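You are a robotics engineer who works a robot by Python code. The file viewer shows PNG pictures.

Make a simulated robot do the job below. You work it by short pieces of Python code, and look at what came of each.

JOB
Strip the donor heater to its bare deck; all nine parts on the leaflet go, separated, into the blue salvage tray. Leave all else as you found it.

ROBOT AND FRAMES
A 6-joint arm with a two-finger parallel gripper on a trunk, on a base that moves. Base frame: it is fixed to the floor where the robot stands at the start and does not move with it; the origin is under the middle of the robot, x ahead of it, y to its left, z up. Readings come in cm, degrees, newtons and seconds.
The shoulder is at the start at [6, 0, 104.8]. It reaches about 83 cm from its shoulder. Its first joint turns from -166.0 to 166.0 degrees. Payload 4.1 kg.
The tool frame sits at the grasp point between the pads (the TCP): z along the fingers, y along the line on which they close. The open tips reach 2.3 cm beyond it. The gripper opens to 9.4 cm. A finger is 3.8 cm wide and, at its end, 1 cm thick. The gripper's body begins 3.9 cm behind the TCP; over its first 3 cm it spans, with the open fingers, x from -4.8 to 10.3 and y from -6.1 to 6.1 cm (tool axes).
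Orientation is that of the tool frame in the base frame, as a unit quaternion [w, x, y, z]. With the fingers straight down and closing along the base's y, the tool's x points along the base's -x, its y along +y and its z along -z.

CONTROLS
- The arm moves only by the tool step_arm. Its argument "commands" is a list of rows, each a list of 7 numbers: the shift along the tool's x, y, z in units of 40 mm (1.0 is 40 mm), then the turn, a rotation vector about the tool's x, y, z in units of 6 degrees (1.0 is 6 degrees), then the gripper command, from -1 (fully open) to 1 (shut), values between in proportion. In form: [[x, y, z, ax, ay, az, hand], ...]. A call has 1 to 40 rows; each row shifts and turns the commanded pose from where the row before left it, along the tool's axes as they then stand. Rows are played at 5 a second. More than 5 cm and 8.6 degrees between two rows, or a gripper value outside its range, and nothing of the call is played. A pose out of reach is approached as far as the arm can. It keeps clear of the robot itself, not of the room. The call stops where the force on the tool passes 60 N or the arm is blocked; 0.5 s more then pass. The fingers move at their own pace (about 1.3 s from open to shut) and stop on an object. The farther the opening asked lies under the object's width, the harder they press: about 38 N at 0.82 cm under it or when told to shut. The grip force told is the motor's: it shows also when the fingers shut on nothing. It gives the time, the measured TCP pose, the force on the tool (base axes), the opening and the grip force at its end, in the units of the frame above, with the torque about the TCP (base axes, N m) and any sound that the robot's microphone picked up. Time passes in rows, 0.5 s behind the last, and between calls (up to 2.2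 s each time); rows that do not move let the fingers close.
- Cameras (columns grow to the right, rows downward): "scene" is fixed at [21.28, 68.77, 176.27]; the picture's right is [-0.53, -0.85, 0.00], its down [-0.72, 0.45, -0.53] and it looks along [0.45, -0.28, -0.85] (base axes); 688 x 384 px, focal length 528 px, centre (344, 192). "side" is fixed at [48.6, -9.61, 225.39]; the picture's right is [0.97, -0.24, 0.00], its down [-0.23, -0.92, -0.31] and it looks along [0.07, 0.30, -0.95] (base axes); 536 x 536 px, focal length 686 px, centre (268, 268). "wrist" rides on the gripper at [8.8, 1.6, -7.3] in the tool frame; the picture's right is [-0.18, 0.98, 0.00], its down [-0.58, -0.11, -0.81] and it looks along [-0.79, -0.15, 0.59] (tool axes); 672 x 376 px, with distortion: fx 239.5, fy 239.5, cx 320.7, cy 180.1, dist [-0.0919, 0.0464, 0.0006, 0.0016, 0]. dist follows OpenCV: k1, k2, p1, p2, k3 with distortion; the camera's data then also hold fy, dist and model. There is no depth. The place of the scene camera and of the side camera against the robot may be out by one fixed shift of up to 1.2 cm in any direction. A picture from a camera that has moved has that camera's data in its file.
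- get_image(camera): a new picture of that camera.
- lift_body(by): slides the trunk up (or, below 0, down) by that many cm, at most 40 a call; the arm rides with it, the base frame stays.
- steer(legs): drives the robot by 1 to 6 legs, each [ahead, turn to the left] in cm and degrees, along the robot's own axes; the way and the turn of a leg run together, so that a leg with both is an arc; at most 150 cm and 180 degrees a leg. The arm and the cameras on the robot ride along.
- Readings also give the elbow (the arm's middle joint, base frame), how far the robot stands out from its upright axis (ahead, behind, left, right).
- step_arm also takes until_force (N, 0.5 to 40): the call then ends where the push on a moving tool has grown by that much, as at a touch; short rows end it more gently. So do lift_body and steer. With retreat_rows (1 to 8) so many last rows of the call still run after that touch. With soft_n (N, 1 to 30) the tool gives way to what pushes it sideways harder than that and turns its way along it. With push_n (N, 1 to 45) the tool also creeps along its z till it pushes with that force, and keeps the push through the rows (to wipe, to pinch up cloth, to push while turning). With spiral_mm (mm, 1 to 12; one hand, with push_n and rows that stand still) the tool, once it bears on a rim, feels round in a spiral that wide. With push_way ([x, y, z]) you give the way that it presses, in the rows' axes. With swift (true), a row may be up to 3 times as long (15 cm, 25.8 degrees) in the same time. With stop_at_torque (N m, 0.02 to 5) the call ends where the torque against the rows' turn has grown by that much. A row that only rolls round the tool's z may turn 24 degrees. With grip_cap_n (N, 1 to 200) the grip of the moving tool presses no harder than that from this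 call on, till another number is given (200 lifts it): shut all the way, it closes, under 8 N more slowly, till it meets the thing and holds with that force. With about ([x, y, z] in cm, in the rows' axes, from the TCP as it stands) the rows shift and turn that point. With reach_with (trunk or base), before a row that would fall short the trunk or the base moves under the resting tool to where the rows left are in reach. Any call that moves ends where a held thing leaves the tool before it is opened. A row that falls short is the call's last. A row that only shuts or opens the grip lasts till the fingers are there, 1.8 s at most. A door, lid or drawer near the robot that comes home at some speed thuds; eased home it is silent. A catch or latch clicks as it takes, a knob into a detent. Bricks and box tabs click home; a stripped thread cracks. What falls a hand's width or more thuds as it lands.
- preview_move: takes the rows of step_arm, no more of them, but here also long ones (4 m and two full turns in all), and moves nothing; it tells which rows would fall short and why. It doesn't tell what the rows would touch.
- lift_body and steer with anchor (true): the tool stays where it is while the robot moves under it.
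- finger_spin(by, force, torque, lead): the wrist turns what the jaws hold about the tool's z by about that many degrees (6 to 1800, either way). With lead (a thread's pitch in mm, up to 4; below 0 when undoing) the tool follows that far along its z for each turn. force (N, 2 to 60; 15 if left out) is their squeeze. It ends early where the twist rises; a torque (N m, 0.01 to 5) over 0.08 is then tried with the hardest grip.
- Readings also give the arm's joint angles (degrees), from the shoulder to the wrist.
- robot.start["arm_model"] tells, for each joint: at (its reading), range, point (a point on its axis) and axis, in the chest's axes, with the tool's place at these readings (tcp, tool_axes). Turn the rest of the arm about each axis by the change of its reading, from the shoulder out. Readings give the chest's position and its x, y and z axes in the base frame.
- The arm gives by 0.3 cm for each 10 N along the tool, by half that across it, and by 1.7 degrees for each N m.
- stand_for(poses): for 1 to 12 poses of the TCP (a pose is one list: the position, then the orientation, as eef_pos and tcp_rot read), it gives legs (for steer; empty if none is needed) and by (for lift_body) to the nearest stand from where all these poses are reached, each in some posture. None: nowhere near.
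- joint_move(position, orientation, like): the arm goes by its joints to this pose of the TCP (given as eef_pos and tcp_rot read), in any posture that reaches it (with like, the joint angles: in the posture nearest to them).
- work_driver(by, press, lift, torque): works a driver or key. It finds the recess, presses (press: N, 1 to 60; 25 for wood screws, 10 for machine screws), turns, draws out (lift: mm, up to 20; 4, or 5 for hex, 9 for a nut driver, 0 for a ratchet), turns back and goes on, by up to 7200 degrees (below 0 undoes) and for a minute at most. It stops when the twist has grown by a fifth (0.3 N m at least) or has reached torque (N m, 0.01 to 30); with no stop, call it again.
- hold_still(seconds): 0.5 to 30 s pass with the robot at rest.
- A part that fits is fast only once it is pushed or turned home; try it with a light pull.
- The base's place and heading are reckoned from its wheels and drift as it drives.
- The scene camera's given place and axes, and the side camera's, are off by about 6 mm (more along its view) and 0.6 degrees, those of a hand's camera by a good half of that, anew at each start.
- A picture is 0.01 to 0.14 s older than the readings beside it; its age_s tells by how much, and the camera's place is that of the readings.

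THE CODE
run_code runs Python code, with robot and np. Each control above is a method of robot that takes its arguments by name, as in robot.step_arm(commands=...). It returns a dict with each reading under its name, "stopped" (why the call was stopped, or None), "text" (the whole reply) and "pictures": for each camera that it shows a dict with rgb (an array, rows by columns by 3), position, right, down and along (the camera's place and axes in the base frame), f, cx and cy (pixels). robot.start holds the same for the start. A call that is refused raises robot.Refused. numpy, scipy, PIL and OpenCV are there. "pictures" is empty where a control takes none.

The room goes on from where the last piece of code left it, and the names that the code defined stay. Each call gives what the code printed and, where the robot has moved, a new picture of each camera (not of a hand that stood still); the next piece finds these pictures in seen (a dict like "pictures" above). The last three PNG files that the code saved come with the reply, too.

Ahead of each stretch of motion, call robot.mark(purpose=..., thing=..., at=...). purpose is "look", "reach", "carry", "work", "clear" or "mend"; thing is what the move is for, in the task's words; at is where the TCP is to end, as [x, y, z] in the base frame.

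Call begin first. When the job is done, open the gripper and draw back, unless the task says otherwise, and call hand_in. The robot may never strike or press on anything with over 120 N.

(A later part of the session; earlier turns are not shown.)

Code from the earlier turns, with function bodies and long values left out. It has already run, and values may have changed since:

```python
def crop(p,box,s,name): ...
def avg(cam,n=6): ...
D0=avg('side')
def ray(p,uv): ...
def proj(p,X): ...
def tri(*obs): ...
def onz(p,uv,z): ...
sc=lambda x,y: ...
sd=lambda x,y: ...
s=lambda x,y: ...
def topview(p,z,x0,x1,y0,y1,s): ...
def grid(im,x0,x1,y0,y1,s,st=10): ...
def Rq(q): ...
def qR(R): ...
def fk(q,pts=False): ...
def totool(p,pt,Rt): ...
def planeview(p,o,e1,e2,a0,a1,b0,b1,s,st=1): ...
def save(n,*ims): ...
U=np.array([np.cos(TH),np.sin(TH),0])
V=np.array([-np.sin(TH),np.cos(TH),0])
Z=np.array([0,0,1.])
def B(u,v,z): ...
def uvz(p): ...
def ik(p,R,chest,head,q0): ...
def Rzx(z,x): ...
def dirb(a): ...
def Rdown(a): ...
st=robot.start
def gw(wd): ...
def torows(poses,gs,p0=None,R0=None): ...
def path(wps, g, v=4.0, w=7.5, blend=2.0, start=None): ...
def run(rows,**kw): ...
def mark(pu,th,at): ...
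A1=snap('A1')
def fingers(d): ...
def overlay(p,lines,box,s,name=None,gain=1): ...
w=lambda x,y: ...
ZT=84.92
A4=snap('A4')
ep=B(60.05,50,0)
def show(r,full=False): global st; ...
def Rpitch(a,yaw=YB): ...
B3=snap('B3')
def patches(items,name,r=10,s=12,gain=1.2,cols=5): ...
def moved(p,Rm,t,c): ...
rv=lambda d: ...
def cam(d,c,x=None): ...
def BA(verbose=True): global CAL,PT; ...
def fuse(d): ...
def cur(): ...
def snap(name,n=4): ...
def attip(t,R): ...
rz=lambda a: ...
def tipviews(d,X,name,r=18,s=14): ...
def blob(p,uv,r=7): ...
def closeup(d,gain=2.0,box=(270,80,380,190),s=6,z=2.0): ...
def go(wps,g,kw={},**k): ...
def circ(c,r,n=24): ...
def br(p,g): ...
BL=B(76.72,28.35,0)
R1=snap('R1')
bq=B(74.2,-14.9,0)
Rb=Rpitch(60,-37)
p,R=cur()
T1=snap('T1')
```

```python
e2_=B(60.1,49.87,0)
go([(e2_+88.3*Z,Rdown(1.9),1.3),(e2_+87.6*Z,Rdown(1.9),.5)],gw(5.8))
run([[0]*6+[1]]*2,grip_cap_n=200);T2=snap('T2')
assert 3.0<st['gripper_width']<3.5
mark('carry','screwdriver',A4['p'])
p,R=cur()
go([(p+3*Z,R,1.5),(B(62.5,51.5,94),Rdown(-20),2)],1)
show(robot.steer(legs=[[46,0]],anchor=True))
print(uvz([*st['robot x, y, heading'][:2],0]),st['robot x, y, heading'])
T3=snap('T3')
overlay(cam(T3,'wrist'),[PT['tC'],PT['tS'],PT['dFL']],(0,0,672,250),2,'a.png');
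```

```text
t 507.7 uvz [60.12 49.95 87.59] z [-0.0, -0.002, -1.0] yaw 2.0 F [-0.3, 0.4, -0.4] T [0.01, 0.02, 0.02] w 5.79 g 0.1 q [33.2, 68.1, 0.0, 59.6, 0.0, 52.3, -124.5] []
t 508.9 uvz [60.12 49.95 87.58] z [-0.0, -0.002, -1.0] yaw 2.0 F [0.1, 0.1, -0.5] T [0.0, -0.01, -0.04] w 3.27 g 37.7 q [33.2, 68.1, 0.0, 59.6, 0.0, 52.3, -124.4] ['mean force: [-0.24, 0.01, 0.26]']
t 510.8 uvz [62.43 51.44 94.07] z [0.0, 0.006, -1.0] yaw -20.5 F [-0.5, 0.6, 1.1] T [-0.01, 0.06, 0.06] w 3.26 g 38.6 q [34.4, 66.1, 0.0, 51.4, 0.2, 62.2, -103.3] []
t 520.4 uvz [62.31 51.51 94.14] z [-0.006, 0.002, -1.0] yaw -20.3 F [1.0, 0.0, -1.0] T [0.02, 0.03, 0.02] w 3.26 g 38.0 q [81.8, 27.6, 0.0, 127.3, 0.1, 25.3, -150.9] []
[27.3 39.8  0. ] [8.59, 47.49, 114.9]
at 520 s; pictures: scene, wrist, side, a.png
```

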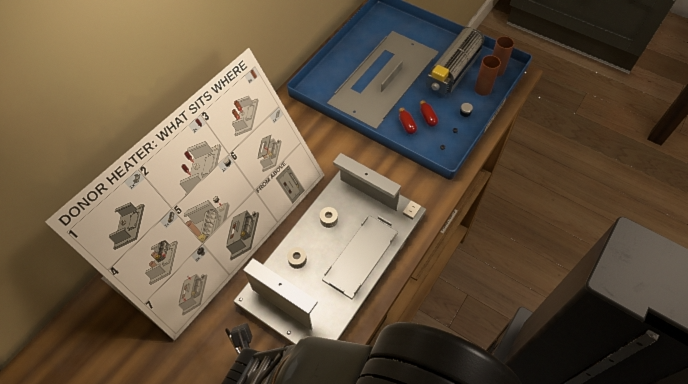

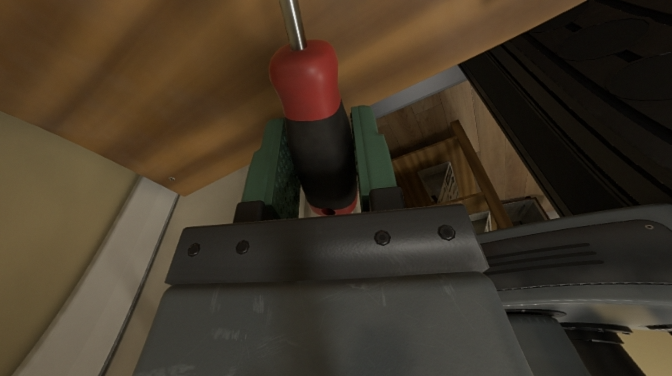

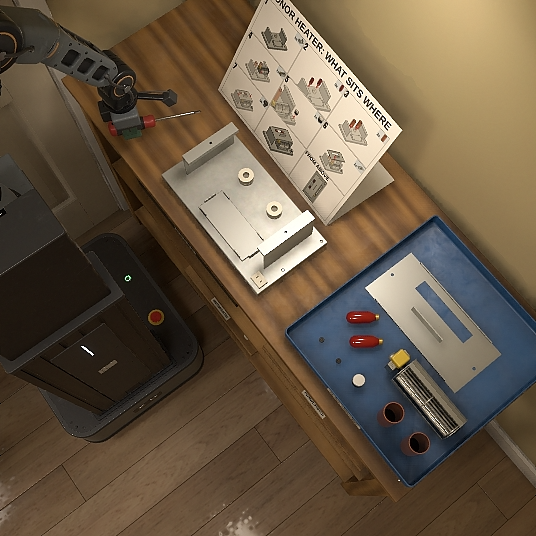

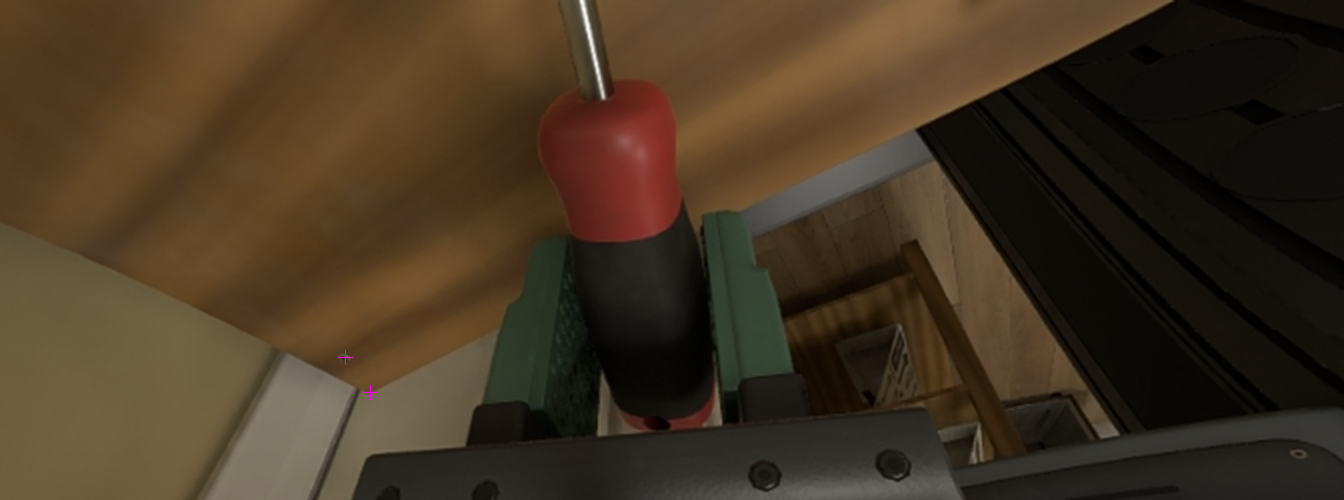

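```python
dA=onz(cam(T3,'wrist'),(172.5,178.7),ZT)-onz(cam(A1,'wrist'),(140+774/4,381/4),ZT);print(uvz(dA))
hp=A4['p']+dA;hp[2]=0
go([(B(72,60,95),Rdown(-32)),(hp+93*Z,Rdown(-41)),(hp+88.3*Z,Rdown(-41),1.6)],1,v=3.5)
T4=snap('T4')
go([(hp+87.2*Z,Rdown(-41),.14)],1,kw=dict(until_force=3),blend=1)
T5=snap('T5')
p,R=cur();assert p[2]<87.9
mark('clear','screwdriver',B(66,57,112))
run([[0]*6+[gw(x)] for x in(3.2,3.6,4.2,5.2)])
go([(p+6*Z,R,2),(B(80,66,102),R),(B(66,57,112),R)],lambda q:gw(5.8) if q[2]<92 else -1,v=3.8)
T6=snap('T6')
save('a.png',overlay(D0,[],(140,0,420,300),3),overlay(T6['side'],[],(140,0,420,300),3))
crop(T6['scene'],(220,0,560,384),3.2,'b.png')
crop(T6['side'],(270,200,536,500),3.5,'c.png')
```

```text
[ 0.08 -0.4   0.  ]
t 523.4 uvz [85.65 68.8  88.22] z [0.0, 0.0, -1.0] yaw -40.8 F [0.4, 0.3, 0.1] T [0.06, 0.06, 0.02] w 3.26 g 38.6 q [69.2, 76.0, 0.0, 42.4, 0.0, 61.6, -117.5] []
t 525.7 uvz [85.6  68.98 87.58] z [0.002, -0.001, -1.0] yaw -40.8 F [-0.2, -0.1, 0.6] T [-0.02, -0.01, 0.0] w 3.26 g 37.9 q [69.1, 76.8, 0.0, 42.1, -0.1, 61.1, -117.4] ["stopped in row 9: the force on the tool changed by as much as was asked; the commanded pose now lies on the row's line, as far along as the tool got"]
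t 527.0 uvz [85.62 68.97 87.55] z [0.002, -0.001, -1.0] yaw -40.8 F [1.0, 0.7, 0.9] T [-0.02, -0.01, -0.02] w 5.21 g 0.0 q [69.1, 76.9, 0.0, 42.0, -0.1, 61.1, -117.3] ['mean force: [-0.25, -0.07, 0.26]']
t 530.1 uvz [ 65.84  56.97 112.04] z [0.003, -0.002, -1.0] yaw -41.4 F [-0.4, -0.3, -0.4] T [0.02, 0.02, -0.01] w 9.42 g 0.1 q [74.6, 11.0, 0.0, 111.4, -0.1, 57.4, -122.3] []
at 530 s; pictures: scene, wrist, side, a.png, b.png, c.png
```

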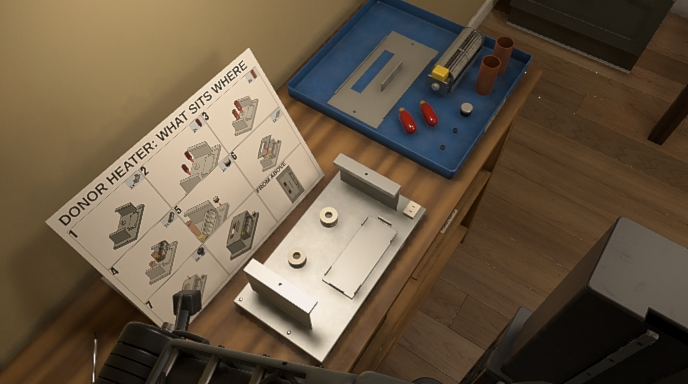

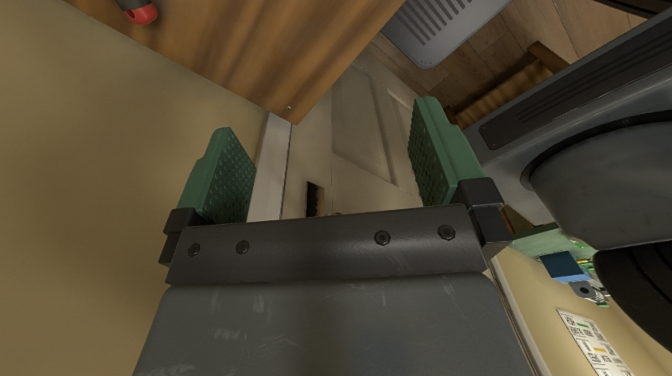

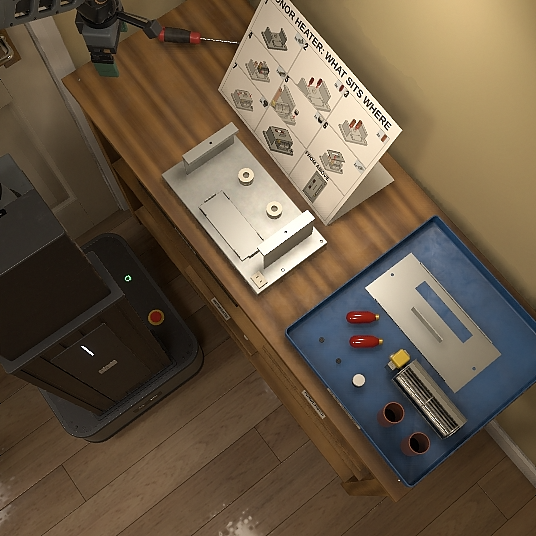

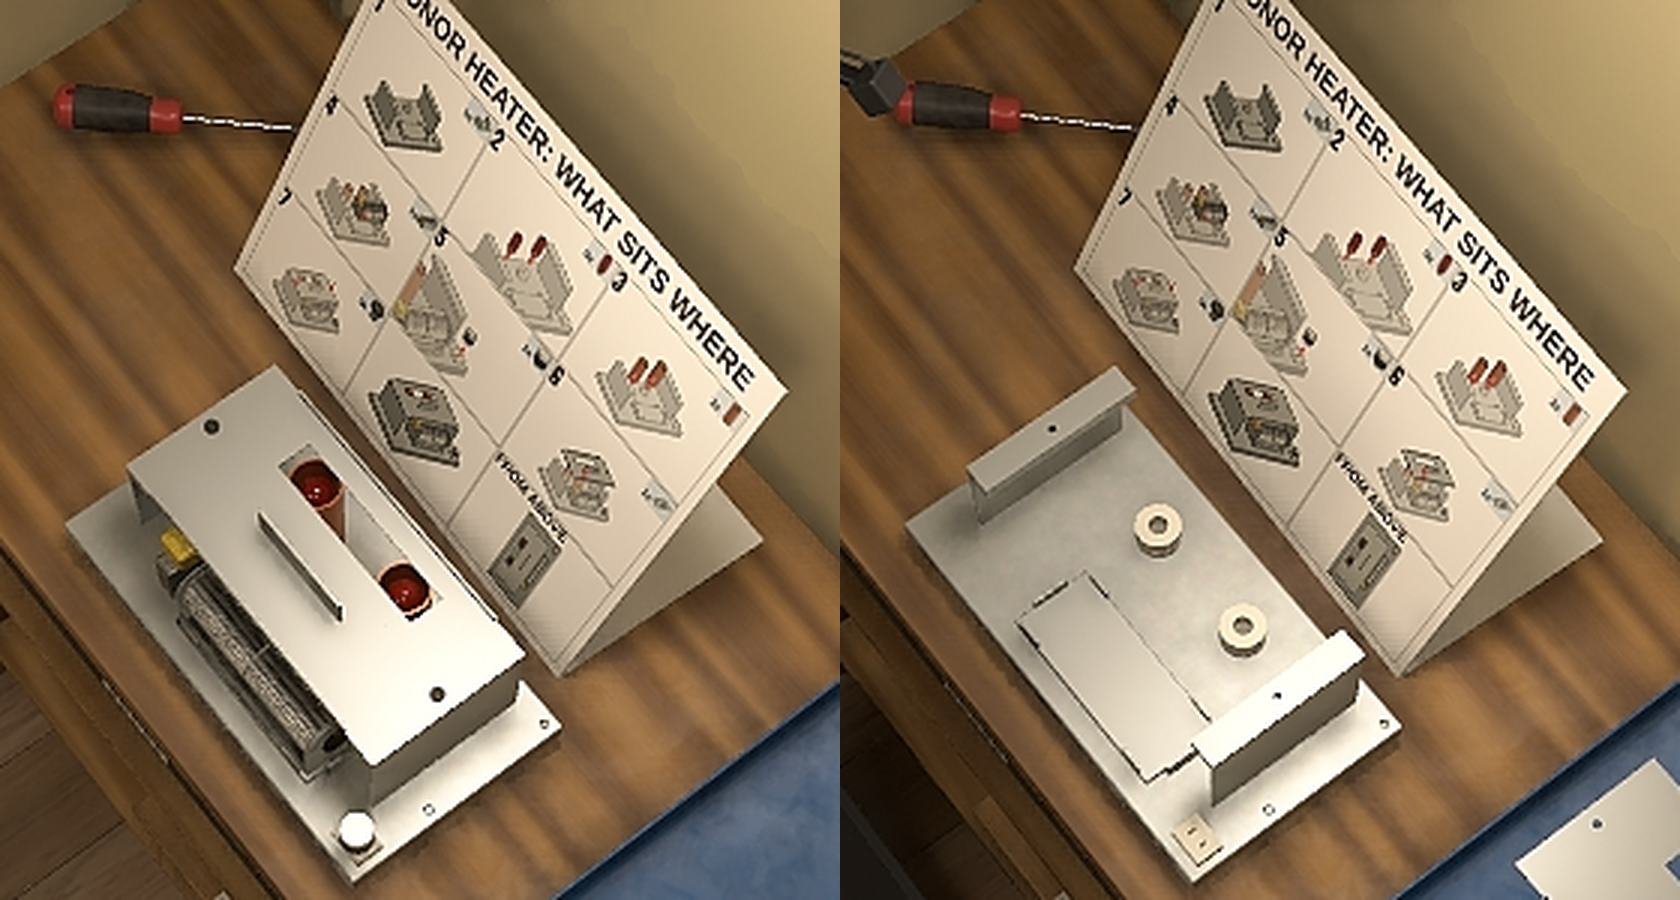

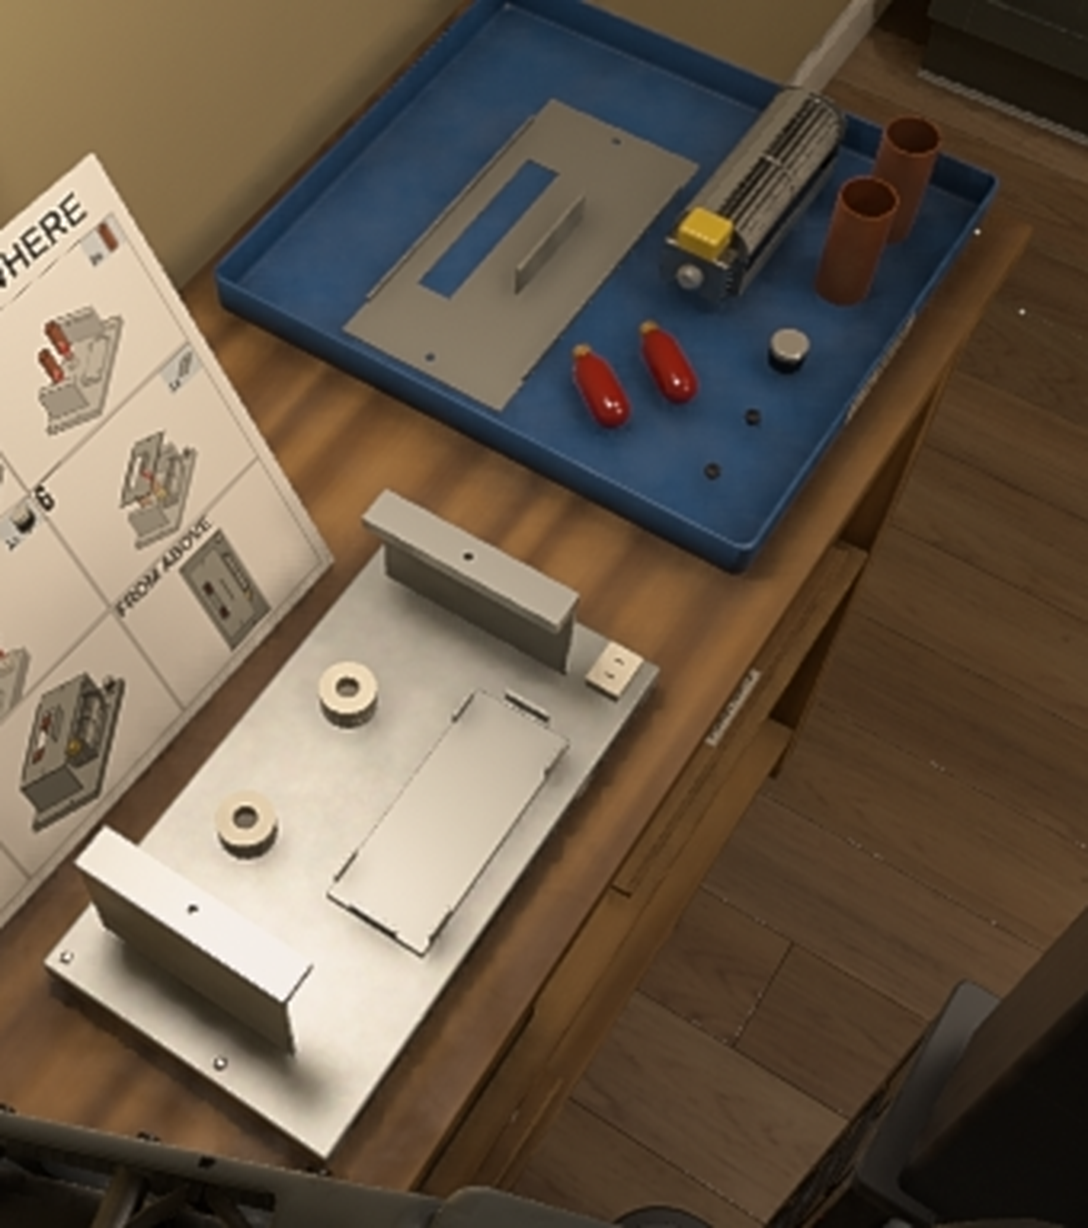

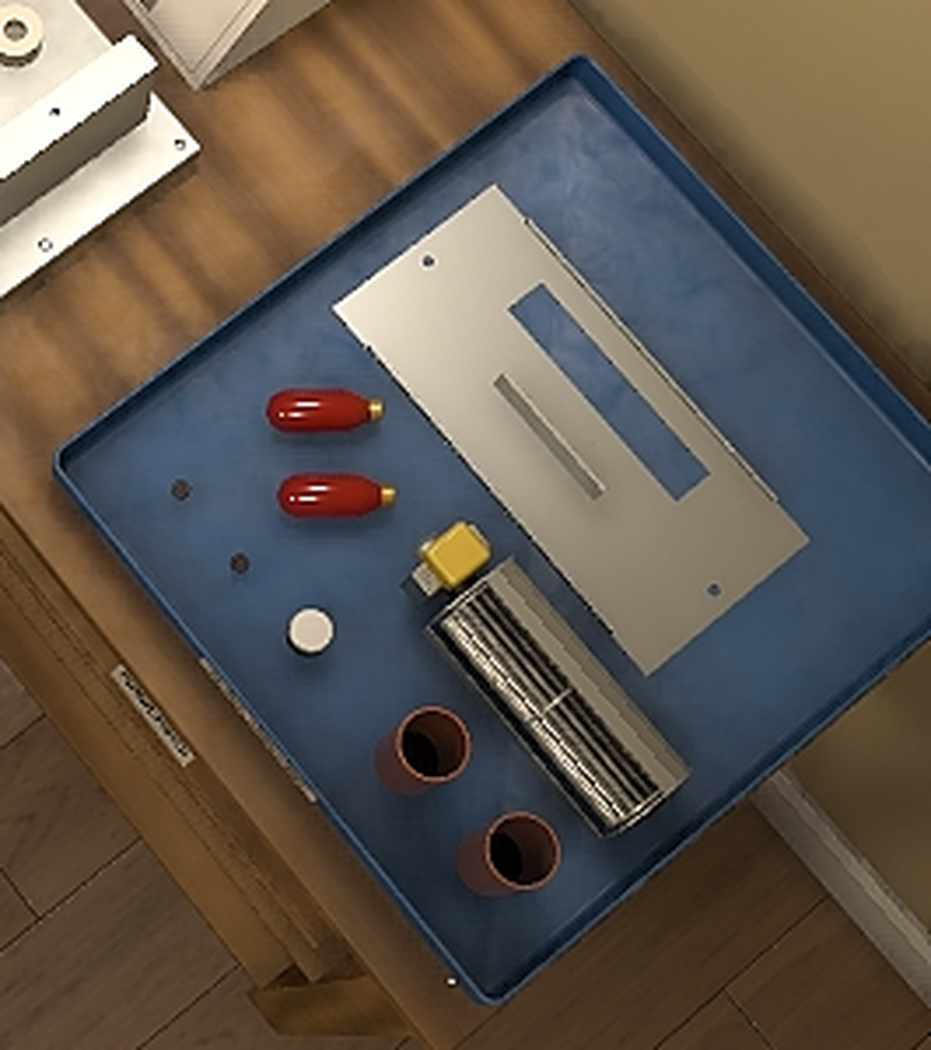

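Request:
hand_in()

```text
Handed in.
```

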